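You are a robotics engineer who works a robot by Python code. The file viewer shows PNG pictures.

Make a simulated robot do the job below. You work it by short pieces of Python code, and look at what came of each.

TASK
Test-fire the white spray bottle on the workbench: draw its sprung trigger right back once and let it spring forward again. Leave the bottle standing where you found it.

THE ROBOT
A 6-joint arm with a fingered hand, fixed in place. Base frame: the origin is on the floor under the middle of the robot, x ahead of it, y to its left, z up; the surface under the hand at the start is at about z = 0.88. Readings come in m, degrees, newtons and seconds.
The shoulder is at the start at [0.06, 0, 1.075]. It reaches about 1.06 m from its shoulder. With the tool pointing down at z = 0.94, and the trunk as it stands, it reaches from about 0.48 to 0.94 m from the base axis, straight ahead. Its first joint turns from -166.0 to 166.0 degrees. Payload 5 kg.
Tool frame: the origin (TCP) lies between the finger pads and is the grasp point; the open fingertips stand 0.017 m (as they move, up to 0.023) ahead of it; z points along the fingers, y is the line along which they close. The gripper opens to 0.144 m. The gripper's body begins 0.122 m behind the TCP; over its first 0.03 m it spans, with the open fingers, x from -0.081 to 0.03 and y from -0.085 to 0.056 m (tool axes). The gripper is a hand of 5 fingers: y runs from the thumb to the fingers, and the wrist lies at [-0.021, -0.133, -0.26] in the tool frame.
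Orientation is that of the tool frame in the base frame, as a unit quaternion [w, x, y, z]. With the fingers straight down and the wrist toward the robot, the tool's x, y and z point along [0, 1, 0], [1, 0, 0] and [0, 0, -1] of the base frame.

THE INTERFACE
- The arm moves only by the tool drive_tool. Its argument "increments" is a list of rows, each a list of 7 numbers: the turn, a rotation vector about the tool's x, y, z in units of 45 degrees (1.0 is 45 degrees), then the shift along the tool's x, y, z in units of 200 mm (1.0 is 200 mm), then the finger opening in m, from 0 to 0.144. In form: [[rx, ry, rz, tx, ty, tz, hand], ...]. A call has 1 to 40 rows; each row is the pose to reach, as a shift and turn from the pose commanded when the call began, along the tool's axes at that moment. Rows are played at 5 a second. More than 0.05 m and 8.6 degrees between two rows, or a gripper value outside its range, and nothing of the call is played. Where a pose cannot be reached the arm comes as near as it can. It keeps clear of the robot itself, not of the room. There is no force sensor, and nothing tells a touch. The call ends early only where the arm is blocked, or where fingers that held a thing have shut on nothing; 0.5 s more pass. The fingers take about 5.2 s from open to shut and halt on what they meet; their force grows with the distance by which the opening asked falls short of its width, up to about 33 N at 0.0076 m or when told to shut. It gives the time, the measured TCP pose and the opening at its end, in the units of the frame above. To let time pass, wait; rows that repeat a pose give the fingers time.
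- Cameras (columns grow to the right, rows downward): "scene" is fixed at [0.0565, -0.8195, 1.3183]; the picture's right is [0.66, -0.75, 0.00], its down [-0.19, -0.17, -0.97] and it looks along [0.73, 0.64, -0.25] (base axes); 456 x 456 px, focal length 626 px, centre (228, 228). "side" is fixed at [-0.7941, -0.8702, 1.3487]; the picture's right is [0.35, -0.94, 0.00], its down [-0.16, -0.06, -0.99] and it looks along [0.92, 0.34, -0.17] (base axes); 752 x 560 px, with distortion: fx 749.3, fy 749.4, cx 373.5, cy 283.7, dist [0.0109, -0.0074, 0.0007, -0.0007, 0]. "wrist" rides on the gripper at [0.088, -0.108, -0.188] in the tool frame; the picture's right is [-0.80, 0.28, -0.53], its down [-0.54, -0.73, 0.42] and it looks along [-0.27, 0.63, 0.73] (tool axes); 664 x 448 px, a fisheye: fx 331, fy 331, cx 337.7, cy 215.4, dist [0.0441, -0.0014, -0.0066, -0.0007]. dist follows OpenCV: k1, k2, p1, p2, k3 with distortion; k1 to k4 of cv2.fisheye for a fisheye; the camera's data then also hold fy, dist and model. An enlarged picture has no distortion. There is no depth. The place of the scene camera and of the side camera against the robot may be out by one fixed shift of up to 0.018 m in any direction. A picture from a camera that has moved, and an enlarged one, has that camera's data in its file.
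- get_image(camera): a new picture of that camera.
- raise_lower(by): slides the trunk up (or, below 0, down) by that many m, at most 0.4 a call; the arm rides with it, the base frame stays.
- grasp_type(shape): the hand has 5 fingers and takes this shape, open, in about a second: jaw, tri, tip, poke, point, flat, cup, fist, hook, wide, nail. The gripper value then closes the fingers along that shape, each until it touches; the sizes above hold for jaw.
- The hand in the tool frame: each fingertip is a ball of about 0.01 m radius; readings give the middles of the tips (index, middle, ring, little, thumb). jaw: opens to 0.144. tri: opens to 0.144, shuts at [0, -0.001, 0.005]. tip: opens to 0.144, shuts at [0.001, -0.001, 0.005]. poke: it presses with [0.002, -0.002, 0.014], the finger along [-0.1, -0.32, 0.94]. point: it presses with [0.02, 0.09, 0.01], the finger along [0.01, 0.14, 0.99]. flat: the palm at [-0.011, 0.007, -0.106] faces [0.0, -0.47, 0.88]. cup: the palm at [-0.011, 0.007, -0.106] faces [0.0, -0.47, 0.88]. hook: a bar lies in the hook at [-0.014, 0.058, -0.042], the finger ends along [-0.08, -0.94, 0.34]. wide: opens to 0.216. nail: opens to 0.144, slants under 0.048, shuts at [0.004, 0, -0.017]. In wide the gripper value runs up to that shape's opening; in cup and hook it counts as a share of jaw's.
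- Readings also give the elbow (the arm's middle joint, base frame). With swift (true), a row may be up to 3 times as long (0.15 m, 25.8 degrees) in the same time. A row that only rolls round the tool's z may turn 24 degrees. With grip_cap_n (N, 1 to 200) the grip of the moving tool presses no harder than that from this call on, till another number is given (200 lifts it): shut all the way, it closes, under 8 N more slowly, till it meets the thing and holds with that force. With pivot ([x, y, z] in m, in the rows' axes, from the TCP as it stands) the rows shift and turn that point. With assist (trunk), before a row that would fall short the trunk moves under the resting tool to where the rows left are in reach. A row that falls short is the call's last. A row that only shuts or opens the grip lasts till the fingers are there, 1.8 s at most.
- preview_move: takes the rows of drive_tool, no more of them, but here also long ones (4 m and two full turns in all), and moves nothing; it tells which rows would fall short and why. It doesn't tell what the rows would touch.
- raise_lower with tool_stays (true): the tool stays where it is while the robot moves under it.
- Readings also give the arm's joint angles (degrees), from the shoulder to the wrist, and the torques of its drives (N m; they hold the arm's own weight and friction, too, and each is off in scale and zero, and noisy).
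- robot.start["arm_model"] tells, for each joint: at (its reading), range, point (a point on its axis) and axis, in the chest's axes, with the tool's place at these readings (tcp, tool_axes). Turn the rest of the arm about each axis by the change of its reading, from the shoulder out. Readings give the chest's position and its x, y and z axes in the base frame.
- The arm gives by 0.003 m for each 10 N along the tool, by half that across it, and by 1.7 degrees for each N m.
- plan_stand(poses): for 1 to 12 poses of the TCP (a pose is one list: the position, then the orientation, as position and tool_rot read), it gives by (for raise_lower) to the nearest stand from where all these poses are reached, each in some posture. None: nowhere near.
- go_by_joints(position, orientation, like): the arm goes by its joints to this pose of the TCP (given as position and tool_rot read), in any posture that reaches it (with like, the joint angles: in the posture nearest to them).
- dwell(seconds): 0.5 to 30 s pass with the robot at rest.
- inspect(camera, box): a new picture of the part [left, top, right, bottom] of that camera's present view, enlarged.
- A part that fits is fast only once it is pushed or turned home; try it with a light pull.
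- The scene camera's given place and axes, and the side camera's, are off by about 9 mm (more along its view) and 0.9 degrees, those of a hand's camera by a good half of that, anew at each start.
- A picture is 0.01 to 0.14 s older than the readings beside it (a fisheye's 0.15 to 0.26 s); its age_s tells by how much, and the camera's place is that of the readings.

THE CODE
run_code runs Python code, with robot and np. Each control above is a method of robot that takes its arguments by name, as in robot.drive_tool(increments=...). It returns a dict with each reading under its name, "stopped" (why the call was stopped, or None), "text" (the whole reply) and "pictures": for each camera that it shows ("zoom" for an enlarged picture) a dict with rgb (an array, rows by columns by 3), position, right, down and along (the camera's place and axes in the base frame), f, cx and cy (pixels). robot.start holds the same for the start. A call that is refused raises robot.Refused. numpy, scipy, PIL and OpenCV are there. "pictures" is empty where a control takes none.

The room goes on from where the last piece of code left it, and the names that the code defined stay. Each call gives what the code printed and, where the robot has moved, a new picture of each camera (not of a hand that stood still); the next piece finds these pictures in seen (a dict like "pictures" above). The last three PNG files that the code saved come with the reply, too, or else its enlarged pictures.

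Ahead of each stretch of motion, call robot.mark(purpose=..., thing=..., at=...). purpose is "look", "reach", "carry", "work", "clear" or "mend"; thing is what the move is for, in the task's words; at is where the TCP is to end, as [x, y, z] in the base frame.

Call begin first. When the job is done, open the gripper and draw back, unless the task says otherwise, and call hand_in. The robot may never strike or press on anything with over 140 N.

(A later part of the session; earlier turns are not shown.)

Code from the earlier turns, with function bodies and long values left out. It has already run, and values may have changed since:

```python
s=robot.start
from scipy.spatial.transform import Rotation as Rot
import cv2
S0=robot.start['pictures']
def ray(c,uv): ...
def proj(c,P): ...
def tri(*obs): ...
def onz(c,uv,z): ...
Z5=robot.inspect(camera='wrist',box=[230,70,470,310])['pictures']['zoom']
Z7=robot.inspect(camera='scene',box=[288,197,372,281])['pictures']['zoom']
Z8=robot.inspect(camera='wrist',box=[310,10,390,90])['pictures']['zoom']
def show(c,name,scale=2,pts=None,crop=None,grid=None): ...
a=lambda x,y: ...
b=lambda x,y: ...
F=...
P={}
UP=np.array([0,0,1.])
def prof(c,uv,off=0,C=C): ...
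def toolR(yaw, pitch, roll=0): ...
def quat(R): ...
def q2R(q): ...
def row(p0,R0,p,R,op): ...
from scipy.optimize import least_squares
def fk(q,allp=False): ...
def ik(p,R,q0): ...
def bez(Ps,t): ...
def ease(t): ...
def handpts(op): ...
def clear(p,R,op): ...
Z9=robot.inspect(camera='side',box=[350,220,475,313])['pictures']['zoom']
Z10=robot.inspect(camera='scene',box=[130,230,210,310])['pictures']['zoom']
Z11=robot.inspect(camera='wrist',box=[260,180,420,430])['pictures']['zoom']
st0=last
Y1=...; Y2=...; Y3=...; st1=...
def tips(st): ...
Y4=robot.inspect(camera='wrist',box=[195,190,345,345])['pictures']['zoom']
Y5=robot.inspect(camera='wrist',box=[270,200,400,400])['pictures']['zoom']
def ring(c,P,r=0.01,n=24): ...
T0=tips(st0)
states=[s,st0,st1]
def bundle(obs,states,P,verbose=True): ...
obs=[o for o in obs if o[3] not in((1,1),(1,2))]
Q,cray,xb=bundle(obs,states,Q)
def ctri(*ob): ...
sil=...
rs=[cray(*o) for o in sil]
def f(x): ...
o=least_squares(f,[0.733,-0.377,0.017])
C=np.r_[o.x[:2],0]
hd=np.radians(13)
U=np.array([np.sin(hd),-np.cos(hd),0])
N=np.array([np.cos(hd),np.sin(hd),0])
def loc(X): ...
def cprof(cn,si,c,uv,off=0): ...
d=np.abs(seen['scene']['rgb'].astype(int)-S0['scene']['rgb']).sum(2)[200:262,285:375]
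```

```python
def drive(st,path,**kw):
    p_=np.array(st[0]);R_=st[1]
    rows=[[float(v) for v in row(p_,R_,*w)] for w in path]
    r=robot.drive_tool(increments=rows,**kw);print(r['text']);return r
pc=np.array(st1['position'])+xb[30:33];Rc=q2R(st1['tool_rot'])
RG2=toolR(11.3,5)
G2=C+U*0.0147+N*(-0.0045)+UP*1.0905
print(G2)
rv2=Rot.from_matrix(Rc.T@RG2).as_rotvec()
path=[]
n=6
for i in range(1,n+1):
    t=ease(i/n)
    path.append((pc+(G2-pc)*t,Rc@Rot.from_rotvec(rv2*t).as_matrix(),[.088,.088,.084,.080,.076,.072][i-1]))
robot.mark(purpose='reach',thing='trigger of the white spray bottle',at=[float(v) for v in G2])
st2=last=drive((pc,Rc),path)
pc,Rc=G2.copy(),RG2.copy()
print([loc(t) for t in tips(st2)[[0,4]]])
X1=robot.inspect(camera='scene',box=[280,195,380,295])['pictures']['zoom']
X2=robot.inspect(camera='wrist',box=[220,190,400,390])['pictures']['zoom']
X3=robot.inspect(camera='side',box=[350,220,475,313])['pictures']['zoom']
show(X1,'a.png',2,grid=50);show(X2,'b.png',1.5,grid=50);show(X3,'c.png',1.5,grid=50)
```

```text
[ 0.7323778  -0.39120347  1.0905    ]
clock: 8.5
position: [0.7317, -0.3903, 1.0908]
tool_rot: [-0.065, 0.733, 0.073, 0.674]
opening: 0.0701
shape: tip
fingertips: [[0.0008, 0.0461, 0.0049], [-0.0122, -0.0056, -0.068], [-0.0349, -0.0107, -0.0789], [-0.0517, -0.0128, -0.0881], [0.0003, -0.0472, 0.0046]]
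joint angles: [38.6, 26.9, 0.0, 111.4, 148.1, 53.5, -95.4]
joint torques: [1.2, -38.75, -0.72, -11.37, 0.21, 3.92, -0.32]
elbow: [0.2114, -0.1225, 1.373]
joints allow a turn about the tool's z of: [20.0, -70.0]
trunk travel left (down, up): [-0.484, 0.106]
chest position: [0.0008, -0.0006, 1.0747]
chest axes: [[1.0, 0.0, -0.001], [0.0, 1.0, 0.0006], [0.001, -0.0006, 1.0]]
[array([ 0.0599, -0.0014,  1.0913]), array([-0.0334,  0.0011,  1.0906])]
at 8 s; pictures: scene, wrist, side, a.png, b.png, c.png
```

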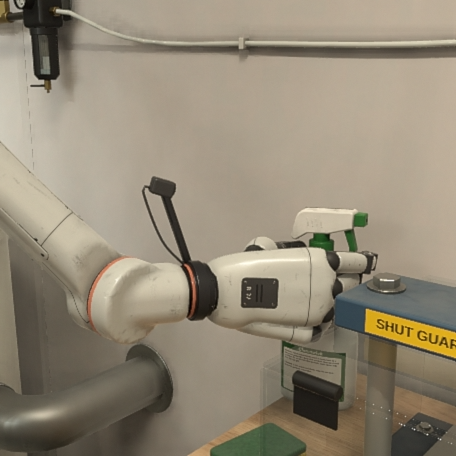

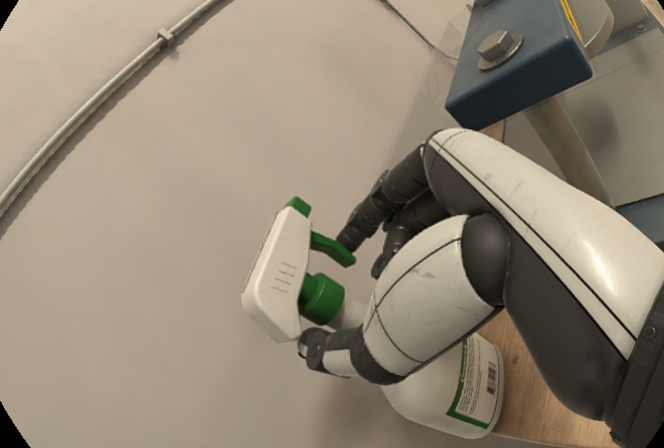

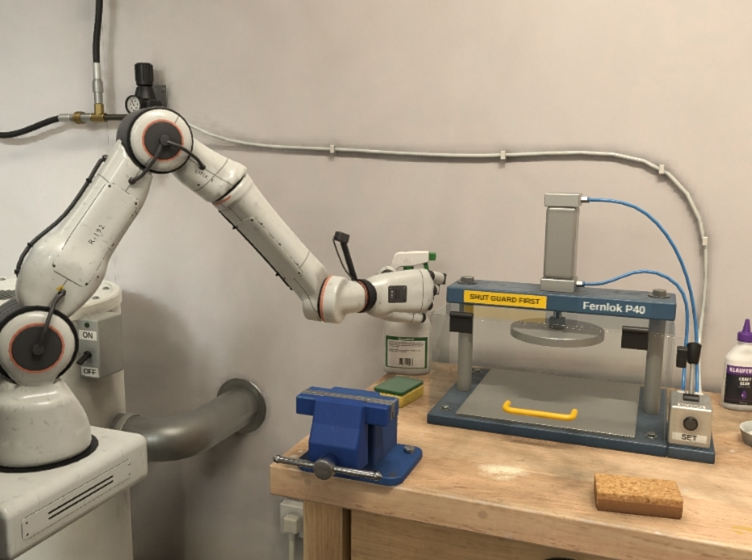

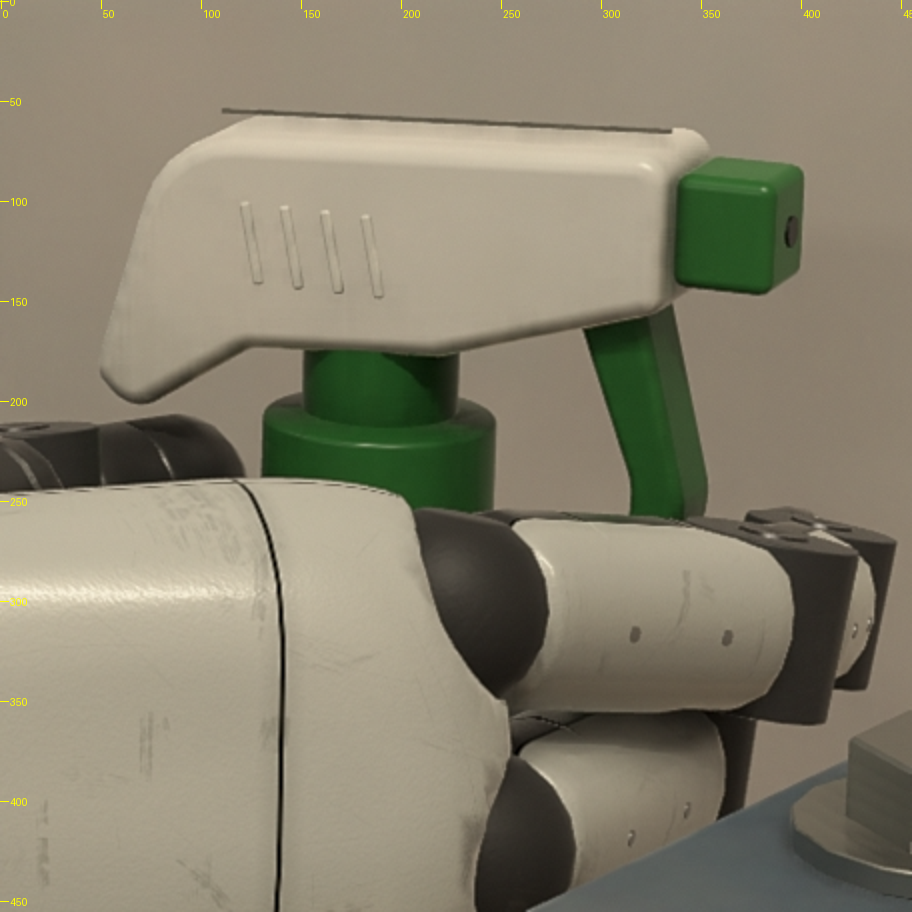

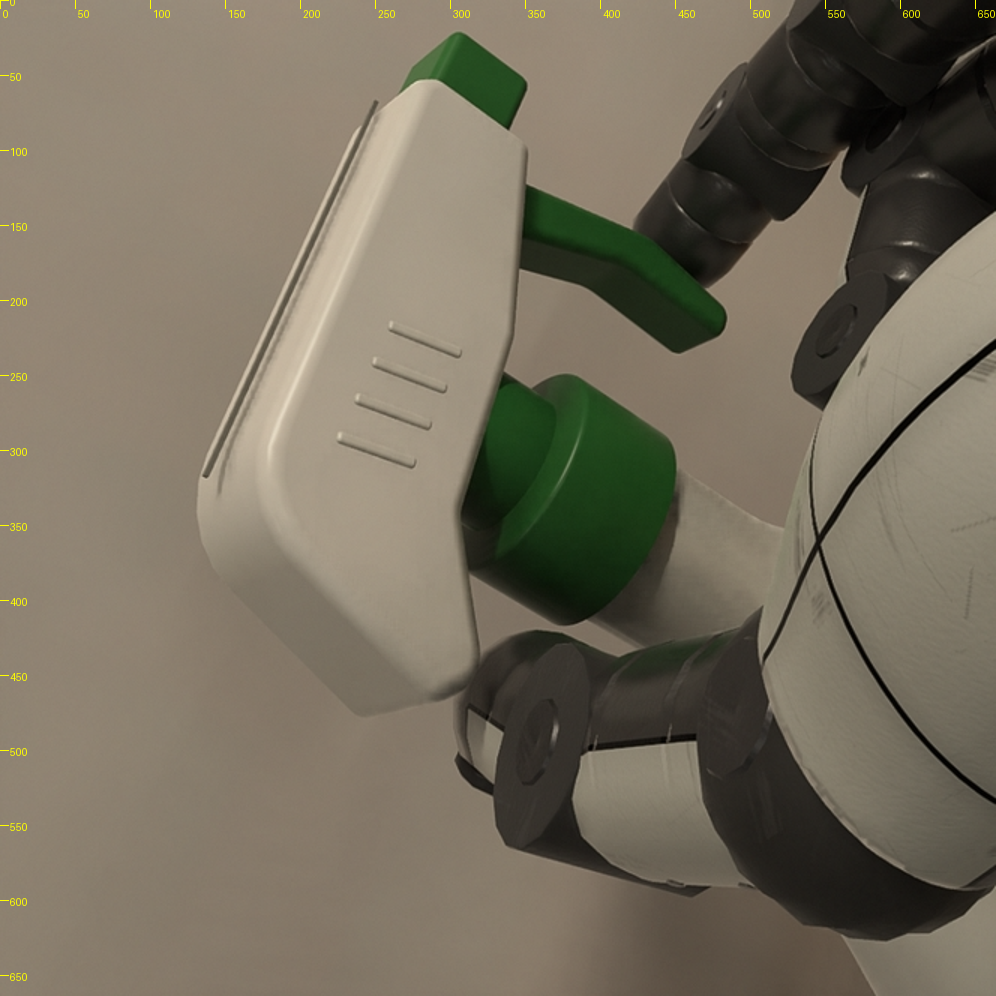

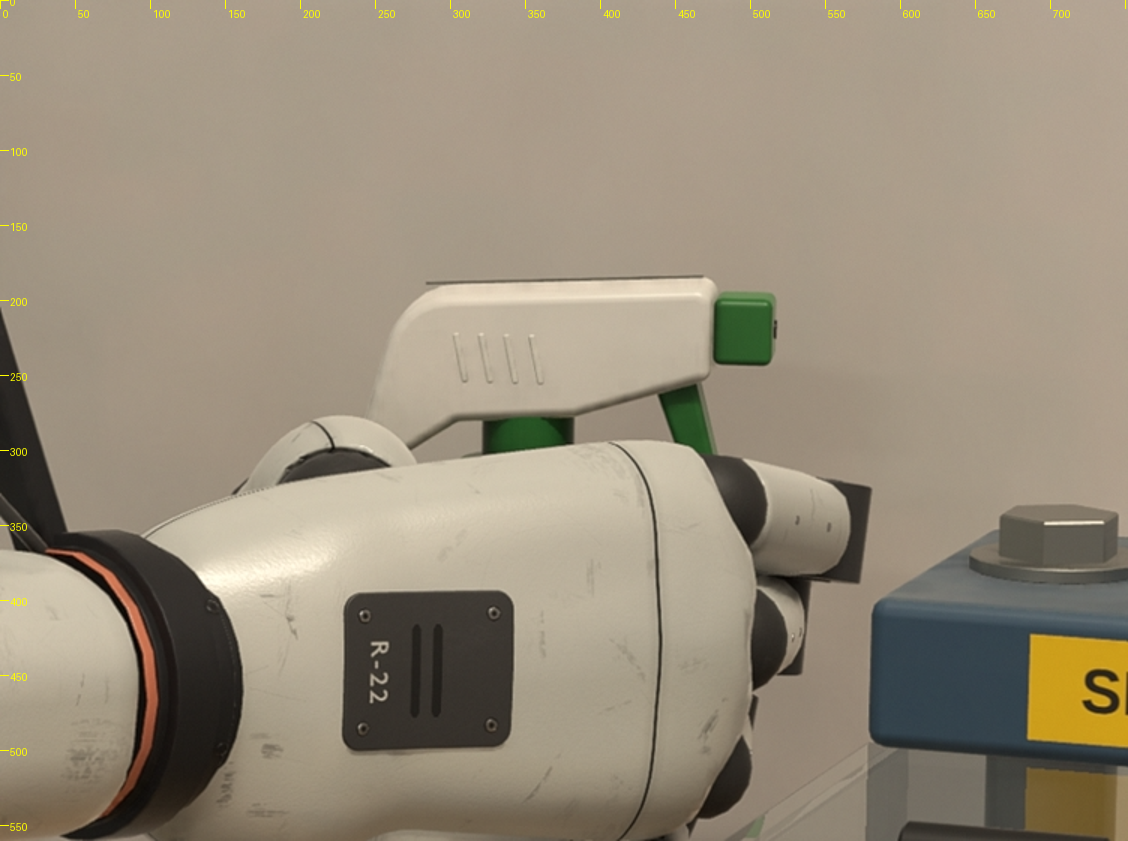

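```python
states=[s,st0,st1,st2]
for k,uv in dict(ridge_r=(205,477),ridge_f=(376,101),rib1t=(340,437),rib1b=(413,463),rib4t=(391,325),rib4b=(459,353),noz_top_near_front=(458,33),noz_bot_near_front=(527,84),knee_near_front=(645,235),knee_near_back=(619,261),tip_near=(725,322)).items():
    obs.append(('wrist',X2,3,k,b(*uv),0.0003 if k.startswith('ri') else 0.0008))
obs+=[('wrist',X2,3,(3,4),b(538,722),.001),('scene',X1,None,(3,4),a(173,488),.0008)]
Q,cray,xb=bundle(obs,states,Q)
sil+=[('wrist',3,X2,b(622,407)),('wrist',3,X2,b(515,598))]
rs=[cray(*o) for o in sil]
o=least_squares(f,[0.733,-0.377,0.017]);print('collar',o.x,o.fun.round(4))
C=np.r_[o.x[:2],0]
for k in Q: print(k,loc(Q[k]))
print([loc(t+xb[36:39]) for t in tips(st2)[[0,4]]])
def cproj(cn,si,pic,X):
    # corrected camera
    c=dict(pic);o0,_=cray(cn,si,pic,(pic['cx'],pic['cy']))
    ds=[cray(cn,si,pic,uv)[1] for uv in((pic['cx'],pic['cy']),(pic['cx']+500,pic['cy']),(pic['cx'],pic['cy']+500))]
    d0=[ray(pic,uv)[1] for uv in((pic['cx'],pic['cy']),(pic['cx']+500,pic['cy']),(pic['cx'],pic['cy']+500))]
    Rr=Rot.align_vectors(ds,d0)[0]
    c['position']=o0
    for k in('right','down','along'): c[k]=Rr.apply(np.array(pic[k]))
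    return c
c2=cproj('wrist',3,X2,None);T2=tips(st2)+xb[36:39]
show(c2,'a.png',1.5,pts=np.array(ring(c2,T2[0],.0097)+ring(c2,T2[4],.0108)+list(Q.values())))
```

```text
cost 21.37952674631245
scene [ 0.0058  0.0099 -0.0015] [ 0.65 -0.51  0.61]
side [ 0.0037 -0.001   0.0124] [-0.48  0.08  0.58]
wrist [ 0.0006 -0.0024 -0.0014] [-0.28 -0.14  0.13]
state 0 [0.0002 0.0003 0.0004]
state 1 [-0.0001  0.0002 -0.0002]
state 2 [ 0.0004  0.0005 -0.0006]
state 3 [-0.0005 -0.0013  0.0003]
ridge_r [ 0.7286 -0.3503  1.1472] [0.0013 0.0008 0.0008]
ridge_f [ 0.7434 -0.415   1.1509] [0.0012 0.0008 0.0007]
rib1t [ 0.7185 -0.3614  1.1369] [0.0012 0.0008 0.0007]
rib4t [ 0.7227 -0.3791  1.1369] [0.0012 0.0008 0.0007]
rib1b [ 0.7193 -0.3638  1.1256] [0.0012 0.0008 0.0007]
rib4b [ 0.7231 -0.3814  1.1258] [0.0011 0.0008 0.0007]
noz_top_near_front [ 0.7404 -0.4323  1.1459] [0.0014 0.0009 0.0008]
noz_bot_near_front [ 0.7408 -0.4326  1.1311] [0.0014 0.0009 0.0008]
knee_near_front [ 0.7386 -0.4219  1.1002] [0.0014 0.0008 0.0009]
knee_near_back [ 0.7373 -0.4147  1.1015] [0.0014 0.0008 0.0009]
tip_near [ 0.7376 -0.417   1.0799] [0.0014 0.0008 0.0009]
tail_near [ 0.7168 -0.3454  1.1054] [0.003  0.0013 0.0015]
bolt [ 0.6011 -0.5372  1.124 ] [0.003  0.0013 0.0013]
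[('wrist', (1, 0), np.float64(2.7)), ('wrist', 'knee_near_back', np.float64(2.0)), ('wrist', (3, 4), np.float64(2.0))]
collar [ 0.73402646 -0.3750212   0.01646126] [-0.      0.0002  0.0004 -0.0001  0.0002 -0.0001  0.0001 -0.     -0.0002
 -0.0003]
ridge_r [-2.5300e-02  3.0000e-04  1.1472e+00]
ridge_f [4.1100e-02 1.0000e-04 1.1509e+00]
rib1t [-0.0167 -0.0121  1.1369]
rib4t [ 0.0014 -0.012   1.1369]
rib1b [-0.0142 -0.0119  1.1256]
rib4b [ 0.0038 -0.0121  1.1258]
noz_top_near_front [ 0.0573 -0.0067  1.1459]
noz_bot_near_front [ 0.0576 -0.0063  1.1311]
knee_near_front [ 0.0467 -0.0061  1.1002]
knee_near_back [ 0.0394 -0.0057  1.1015]
tip_near [ 0.0417 -0.006   1.0799]
tail_near [-0.0328 -0.0101  1.1054]
bolt [ 0.1281 -0.166   1.124 ]
[array([ 0.0618, -0.003 ,  1.0917]), array([-3.1500e-02, -4.0000e-04,  1.0909e+00])]
at 8 s; pictures: a.png
```

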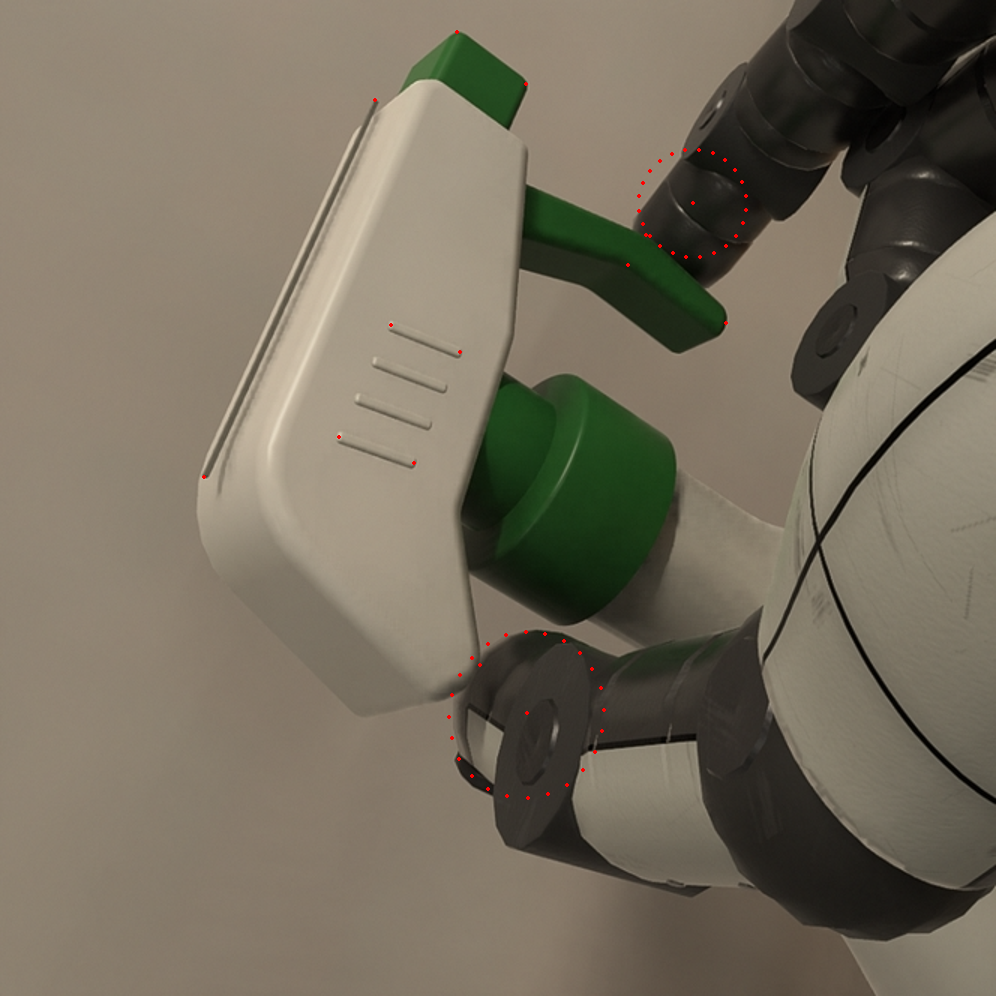

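```python
r=robot.inspect(camera='wrist',box=[310,170,410,270]);X4=r['pictures']['zoom'];print(r['text'])
r=robot.get_image(camera='wrist');print(r['text'])
c4=cproj('wrist',3,X4,None)
show(c4,'a.png',1.3,pts=np.array(ring(c4,T2[0],.0097)))
# the earlier picture warped to the same view (same camera in the tool frame)
sc=X4['f']/Y2['f']
M=np.array([[sc,0,X4['cx']-sc*Y2['cx']],[0,sc,X4['cy']-sc*Y2['cy']]])
Yw=dict(Y2);Yw.update(rgb=cv2.warpAffine(Y2['rgb'],M,(664,664)),f=X4['f'],cx=X4['cx'],cy=X4['cy'])
cw=cproj('wrist',2,Yw,None)
show(cw,'b.png',1.3,pts=np.array(ring(cw,tips(st1)[0]+xb[30:33],.0097)))
```

```text
6.51 times; it has an f, cx and cy of its own
taken
at 8 s; pictures: a.png, b.png
```

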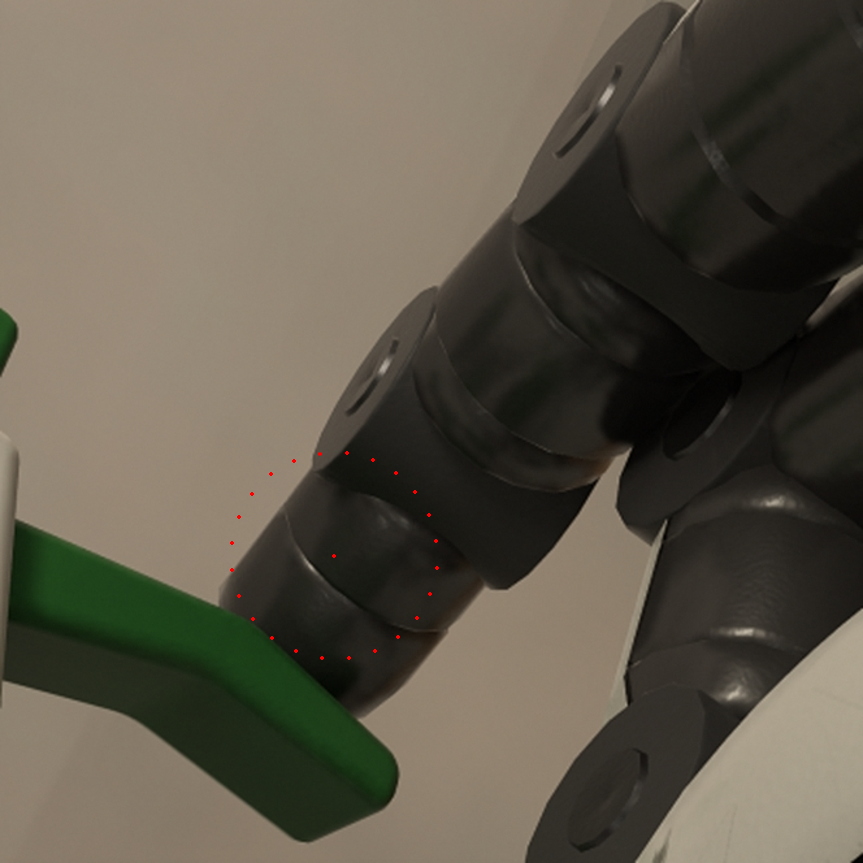

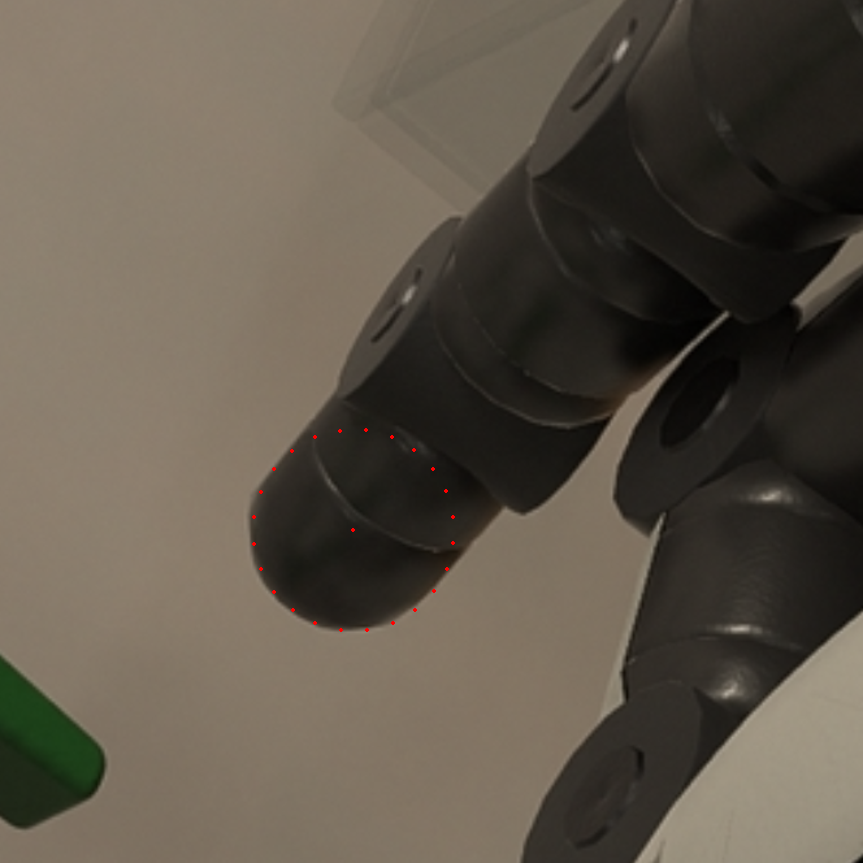

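```python
r=robot.preview_move(increments=[[0,0,0,0,0,0,0.072]]);print({k:v for k,v in r.items() if k!='pictures'})
print(tips(st2).round(4))
print({k:v for k,v in X4.items() if k!='rgb'});print({k:v for k,v in X2.items() if k!='rgb'})
Rt=q2R(st2['tool_rot']);pt=np.array(st2['position'])+xb[36:39]
o_,d_=cray('wrist',3,X4,(322/1.3,620/1.3));o_=Rt.T@(o_-pt);d_=Rt.T@d_
for x in(0.001,0,-0.001,-0.002,-0.004): print(o_+d_*(x-o_[0])/d_[0])
```

```text
{'stopped': None, 'text': 'every row is in reach\nfingertips at the last pose, as now bent (base frame): [[0.745, -0.435, 1.09], [0.664, -0.399, 1.084], [0.649, -0.397, 1.062], [0.639, -0.397, 1.046], [0.726, -0.344, 1.09]]', 'every row is in reach': '', 'fingertips at the last pose, as now bent (base frame)': [[0.745, -0.435, 1.09], [0.664, -0.399, 1.084], [0.649, -0.397, 1.062], [0.639, -0.397, 1.046], [0.726, -0.344, 1.09]]}
[[ 0.7455 -0.4346  1.0913]
 [ 0.6631 -0.3982  1.0843]
 [ 0.6496 -0.3957  1.0626]
 [ 0.6389 -0.3958  1.0466]
 [ 0.727  -0.3431  1.0906]]
{'position': array([ 0.5345, -0.3181,  1.1937]), 'right': array([-0.5327, -0.3947, -0.7486]), 'down': array([ 0.2282,  0.7848, -0.5762]), 'along': array([ 0.815 , -0.4778, -0.328 ]), 'f': 2153.9, 'cx': 182.2, 'cy': 301.1, 'age_s': 0.223}
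{'position': array([ 0.5345, -0.3181,  1.1937]), 'right': array([-0.5327, -0.3947, -0.7486]), 'down': array([ 0.2282,  0.7848, -0.5762]), 'along': array([ 0.815 , -0.4778, -0.328 ]), 'f': 977.7, 'cx': 427.9, 'cy': 78.1, 'age_s': 0.223}
[0.001      0.03703251 0.0025029 ]
[0.         0.03872781 0.00469168]
[-0.001       0.0404231   0.00688045]
[-0.002       0.04211839  0.00906923]
[-0.004       0.04550898  0.01344678]
at 8 s; pictures: scene, wrist, side
```

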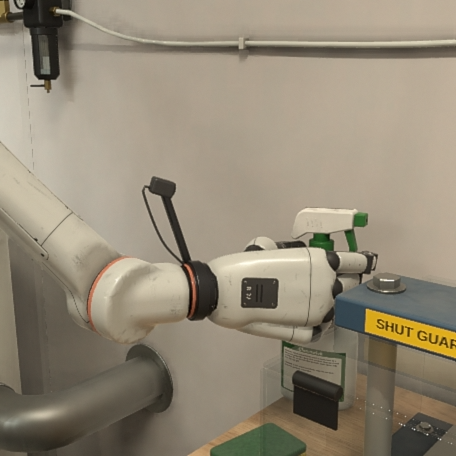

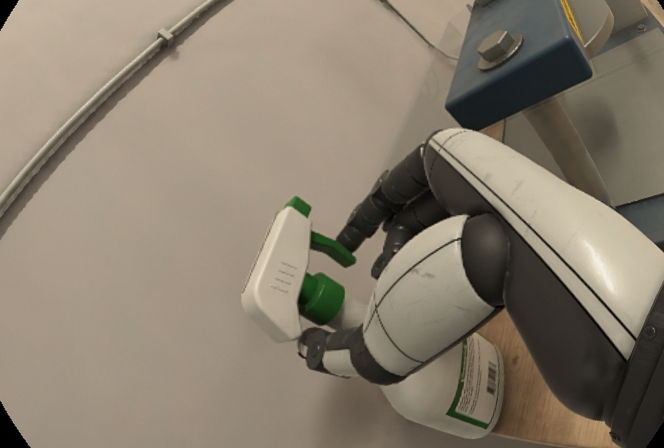

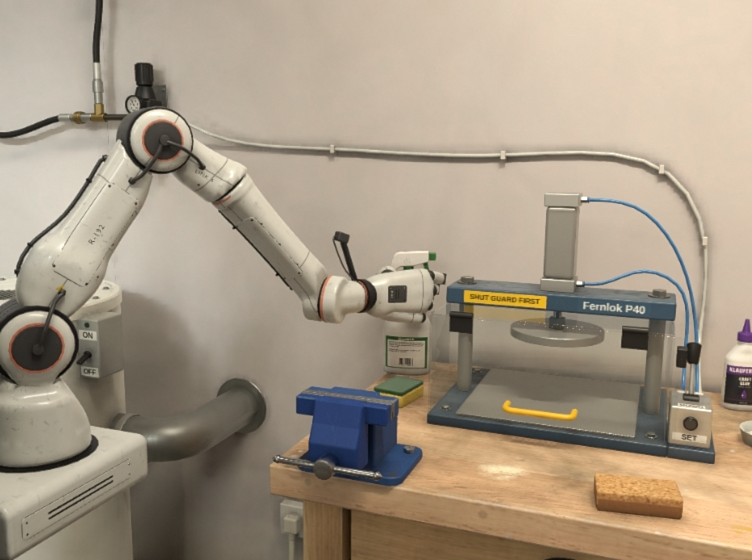

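```python
X5=robot.inspect(camera='scene',box=[320,220,396,296])['pictures']['zoom']
show(X5,'a.png',5,crop=(200,150,380,290),grid=20)
show(Y1,'b.png',9,crop=(280,235,380,305),grid=10)
def tool(si,X): return (q2R(states[si]['tool_rot']).T@(X-np.array(states[si]['position'])-xb[18+6*si:21+6*si])).round(4)
c13=lambda x,y:(x/1.3,y/1.3)
for nm,o2,o1 in(('DIP',(a(810,524),c13(372,376)),(a(700,518),c13(395,305))),('PIP',(a(775,532),c13(588,110)),(a(638,525),c13(603,65)))):
    A2,e2=ctri(('scene',None,X1,o2[0]),('wrist',3,X4,o2[1]));A1,e1=ctri(('scene',None,Y1,o1[0]),('wrist',2,Yw,o1[1]))
    print(nm,tool(2,A1),e1,tool(3,A2),e2)
```

```text
DIP [ 0.0127  0.063  -0.013 ] [0.0006 0.0006] [ 0.0104  0.053  -0.0111] [0.0003 0.0003]
PIP [ 0.0183  0.0628 -0.0503] [0.0006 0.0006] [ 0.0155  0.0591 -0.046 ] [0.0007 0.0007]
at 8 s; pictures: a.png, b.png
```

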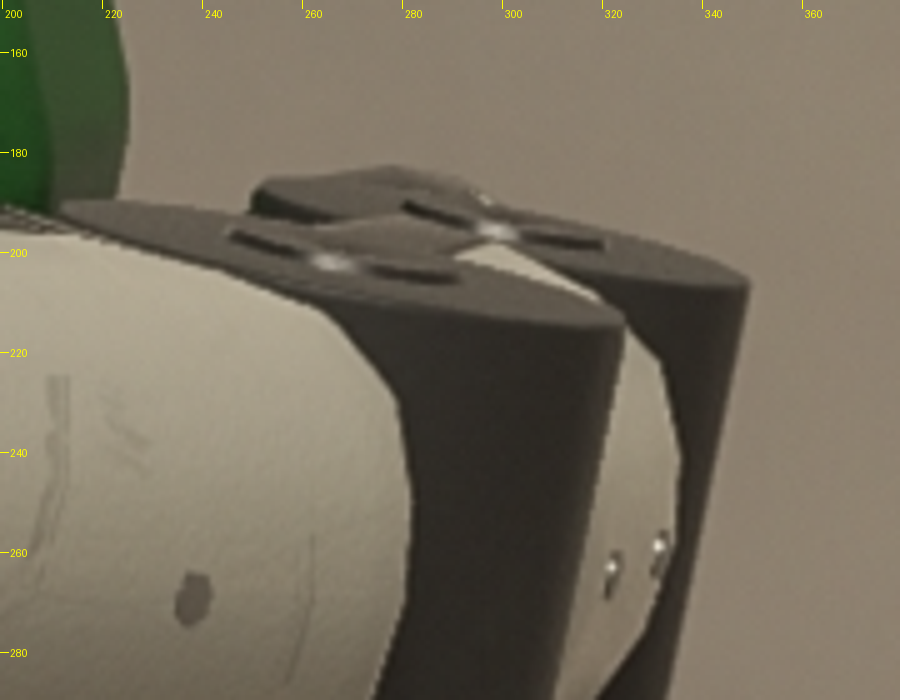

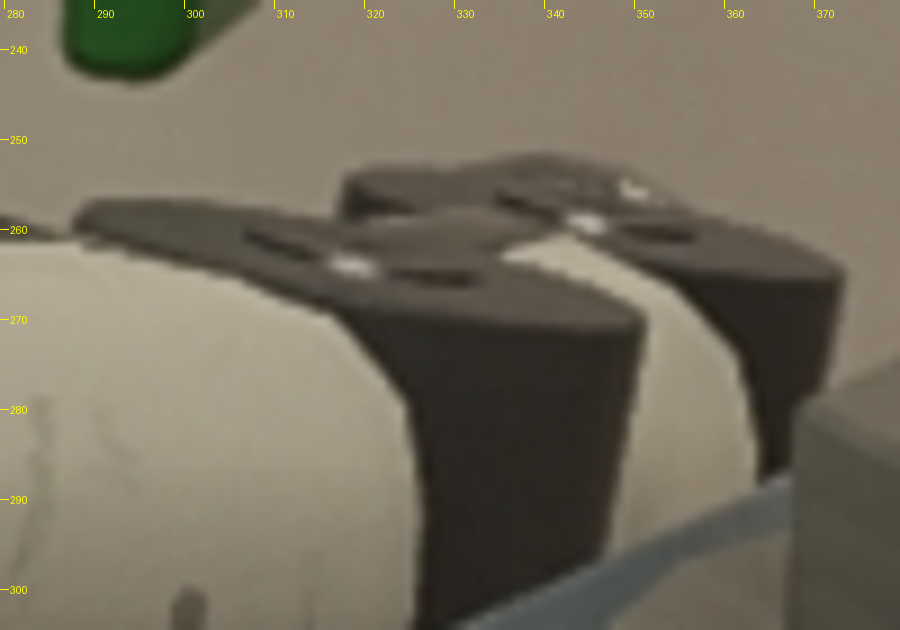

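```python
base=pc+N*0.001
ops=[.068,.064,.060,.056,.052,.048];sh=[0,0,-.0005,-.002,-.004,-.006]
path=[(pc+N*0.001*min(1,(i+1)/2)+U*d_,Rc,o_) for i,(o_,d_) in enumerate(zip(ops,sh))]
robot.mark(purpose='work',thing='trigger of the white spray bottle',at=[float(v) for v in base-U*0.009])
st3=last=drive((pc,Rc),path)
pc=path[-1][0].copy()
def looks():
    global X1,X2,X3
    X1=robot.inspect(camera='scene',box=[280,195,380,295])['pictures']['zoom']
    X2=robot.inspect(camera='wrist',box=[220,190,400,390])['pictures']['zoom']
    X3=robot.inspect(camera='side',box=[340,240,480,380])['pictures']['zoom']
    show(X1,'a.png',2,grid=50);show(X2,'b.png',1.5,grid=50);show(X3,'c.png',1,grid=50)
X1a,X2a,X3a=X1,X2,X3
print([loc(t) for t in tips(st3)[[0,4]]])
looks()
```

```text
clock: 10.2
position: [0.7305, -0.385, 1.0902]
tool_rot: [-0.067, 0.733, 0.071, 0.674]
opening: 0.0471
shape: tip
fingertips: [[0.0, 0.0329, 0.0043], [-0.0125, -0.005, -0.0808], [-0.0351, -0.0086, -0.0912], [-0.0525, -0.008, -0.0983], [0.0004, -0.033, 0.0039]]
joint angles: [38.0, 26.3, 0.0, 112.3, 149.0, 53.5, -95.9]
joint torques: [1.08, -40.17, -0.73, -12.68, 0.09, 5.11, -0.21]
elbow: [0.2124, -0.117, 1.3725]
joints allow a turn about the tool's z of: [20.0, -70.0]
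trunk travel left (down, up): [-0.484, 0.106]
chest position: [0.0009, -0.0007, 1.0747]
chest axes: [[1.0, -0.0001, -0.0011], [0.0001, 1.0, 0.0008], [0.0011, -0.0008, 1.0]]
[array([ 0.0419, -0.0024,  1.0898]), array([-2.3900e-02, -7.0000e-04,  1.0904e+00])]
at 10 s; pictures: scene, wrist, side, a.png, b.png, c.png
```

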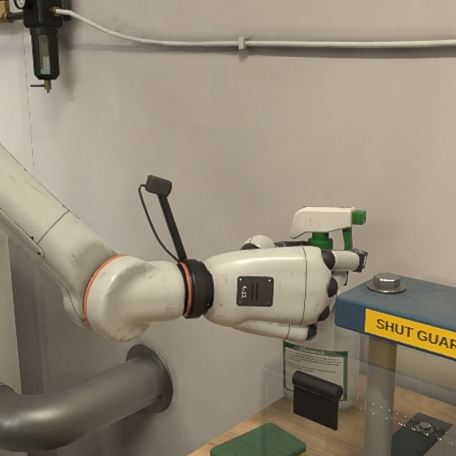

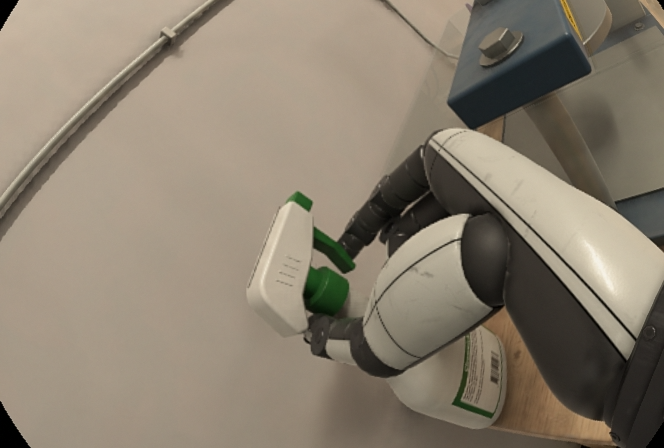

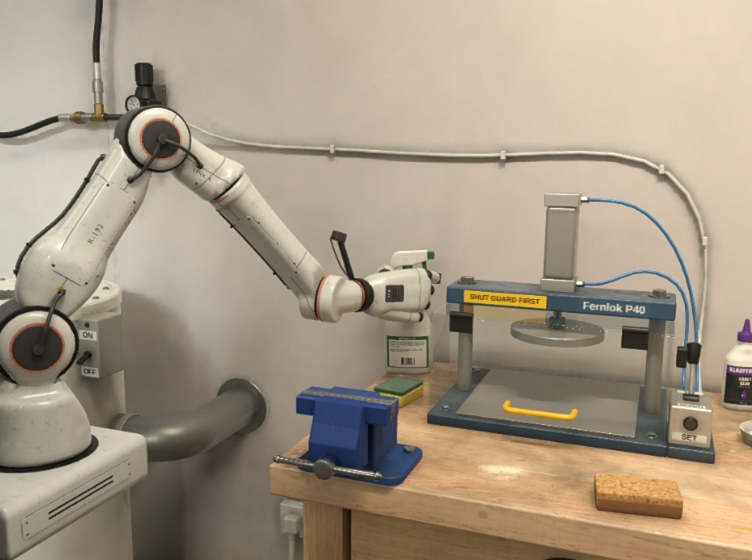

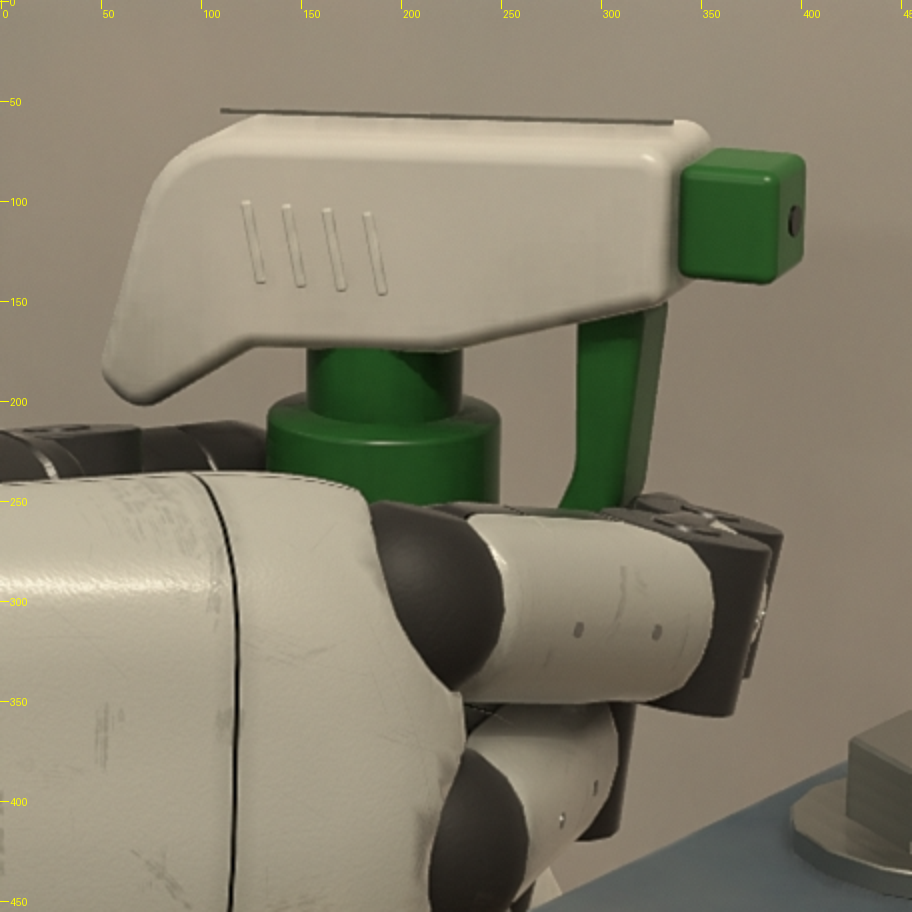

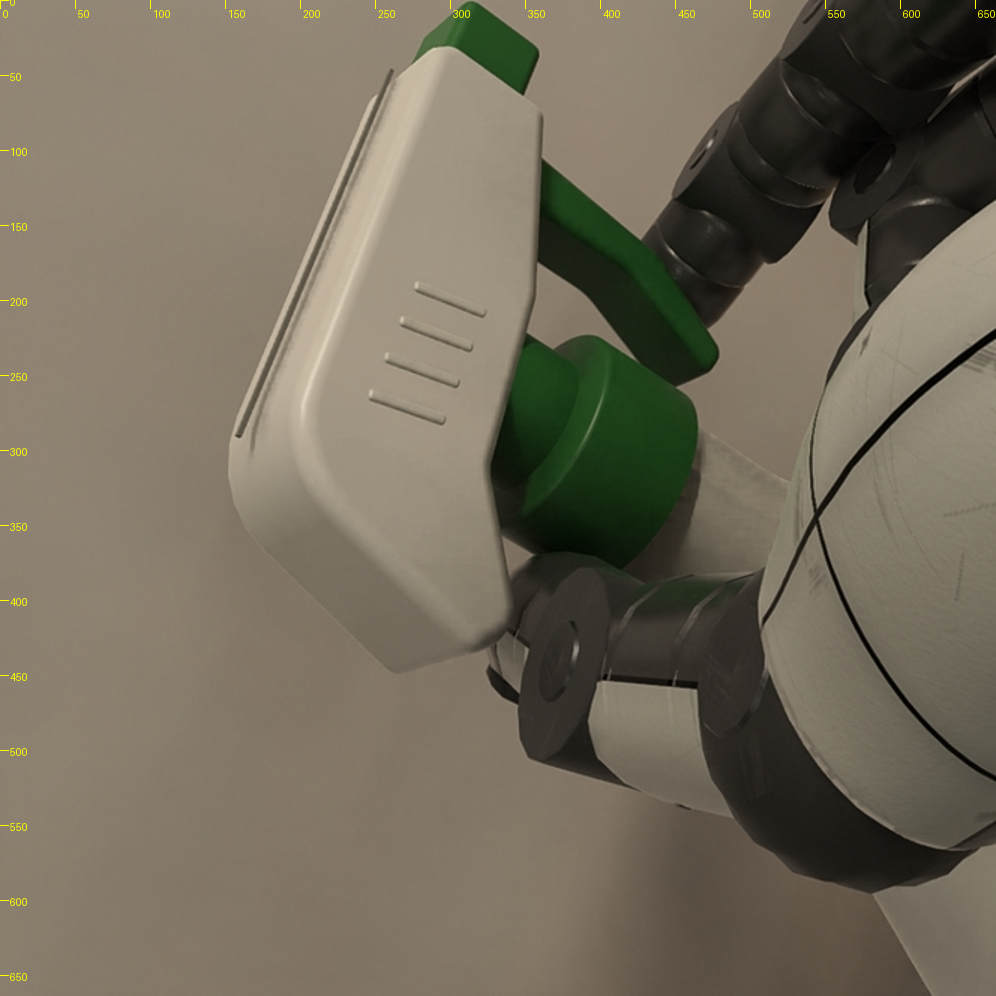

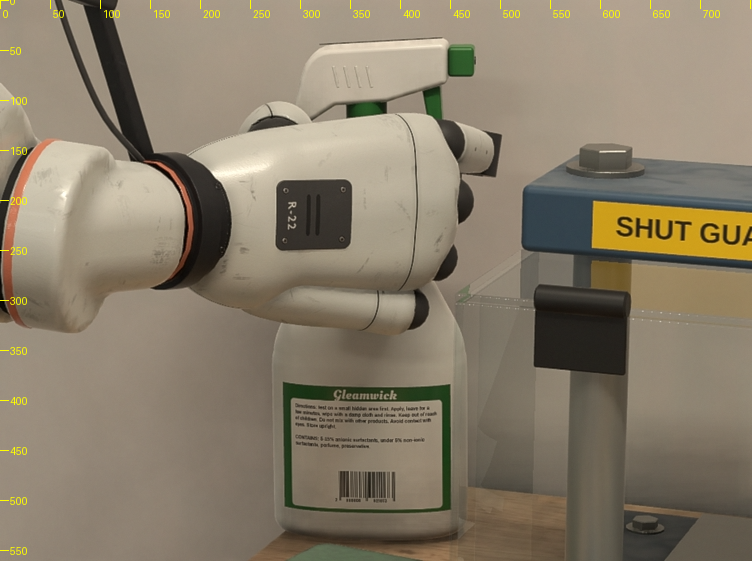

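```python
X1b,X2b,X3b=X1,X2,X3
ops=[.044,.040,.036];sh=[-.0015,-.003,-.0035]
path=[(pc+U*d_,Rc,o_) for o_,d_ in zip(ops,sh)]
st4=last=drive((pc,Rc),path,grip_cap_n=20)
pc=path[-1][0].copy()
print([loc(t) for t in tips(st4)[[0,4]]])
looks()
```

```text
clock: 11.7
position: [0.73, -0.3811, 1.0912]
tool_rot: [-0.067, 0.733, 0.07, 0.673]
opening: 0.0435
shape: tip
fingertips: [[-0.0001, 0.032, 0.006], [-0.0116, -0.0032, -0.0828], [-0.036, -0.0065, -0.0922], [-0.0527, -0.0078, -0.0997], [0.0, -0.0307, 0.0037]]
joint angles: [37.8, 26.0, 0.0, 112.8, 149.2, 53.7, -96.2]
joint torques: [0.12, -40.47, -0.74, -11.88, 0.16, 4.51, -0.29]
elbow: [0.2103, -0.1182, 1.3723]
joints allow a turn about the tool's z of: [20.0, -70.0]
trunk travel left (down, up): [-0.484, 0.106]
chest position: [0.0008, -0.0006, 1.0747]
chest axes: [[1.0, 0.0, -0.001], [0.0, 1.0, 0.0007], [0.001, -0.0007, 1.0]]
[array([ 3.7200e-02, -4.0000e-04,  1.0905e+00]), array([-2.550e-02, -6.000e-04,  1.091e+00])]
at 12 s; pictures: scene, wrist, side, a.png, b.png, c.png
```

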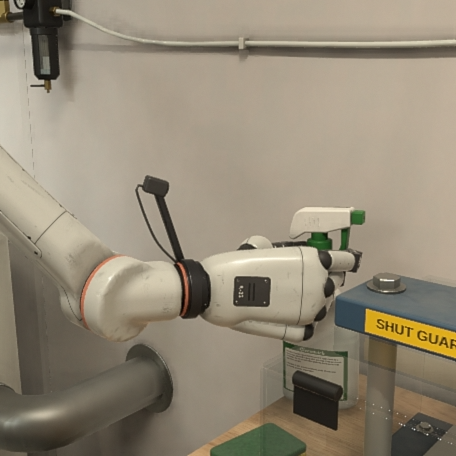

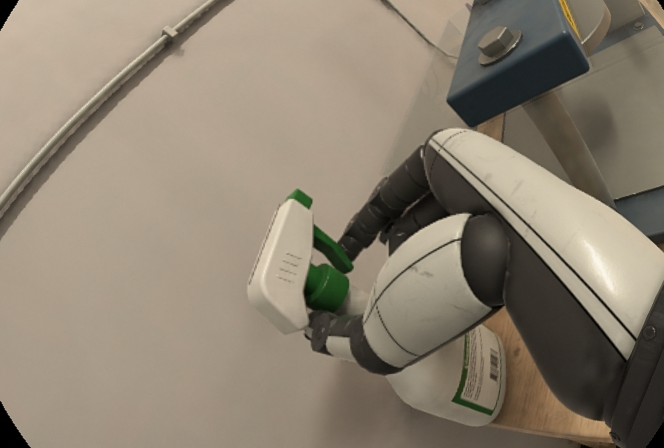

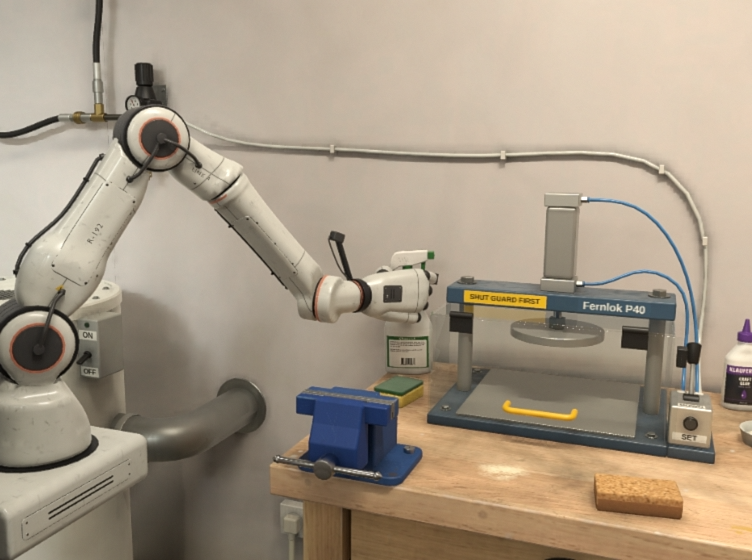

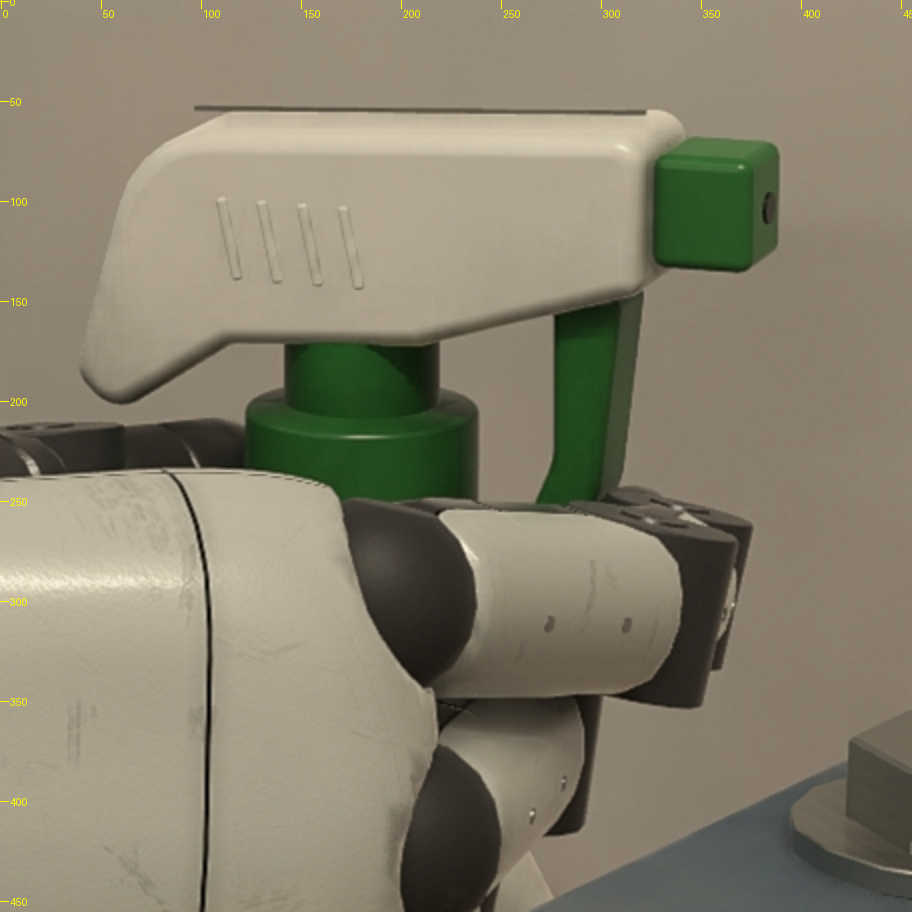

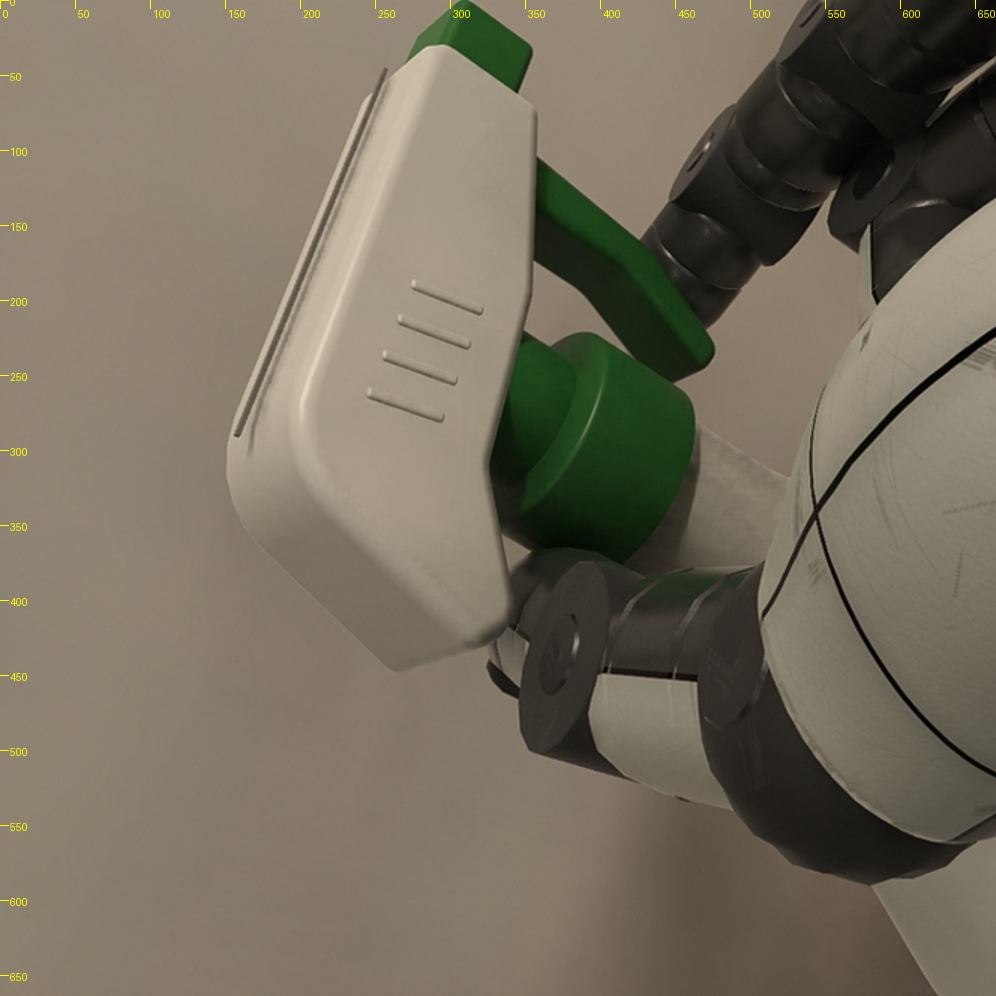

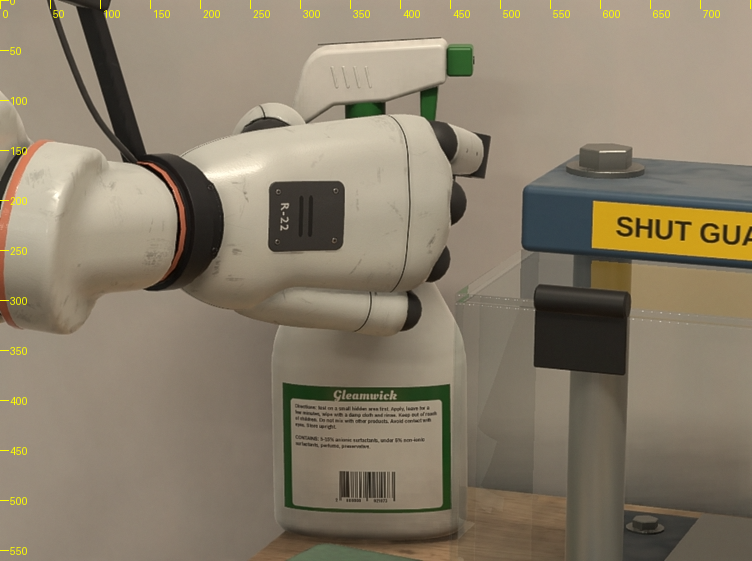

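```python
X1c,X2c,X3c=X1,X2,X3
path=[(pc+U*0.002,Rc,.032),(pc+U*0.0035,Rc,.032)]
st5=last=drive((pc,Rc),path,grip_cap_n=30)
pc=path[-1][0].copy()
looks()
```

```text
clock: 13.1
position: [0.7305, -0.3836, 1.0909]
tool_rot: [-0.069, 0.734, 0.07, 0.672]
opening: 0.042
shape: tip
fingertips: [[-0.0009, 0.0311, 0.0052], [-0.0116, -0.0032, -0.0828], [-0.0359, -0.0062, -0.0934], [-0.0527, -0.0078, -0.0997], [0.0, -0.0307, 0.0037]]
joint angles: [38.0, 26.2, 0.0, 112.3, 148.9, 53.4, -95.7]
joint torques: [0.83, -43.11, -0.72, -13.44, 0.44, 5.78, -0.14]
elbow: [0.2141, -0.1182, 1.3757]
joints allow a turn about the tool's z of: [20.0, -70.0]
trunk travel left (down, up): [-0.484, 0.106]
chest position: [0.001, -0.0007, 1.0746]
chest axes: [[1.0, 0.0, -0.0012], [0.0, 1.0, 0.0007], [0.0012, -0.0007, 1.0]]
at 13 s; pictures: scene, wrist, side, a.png, b.png, c.png
```

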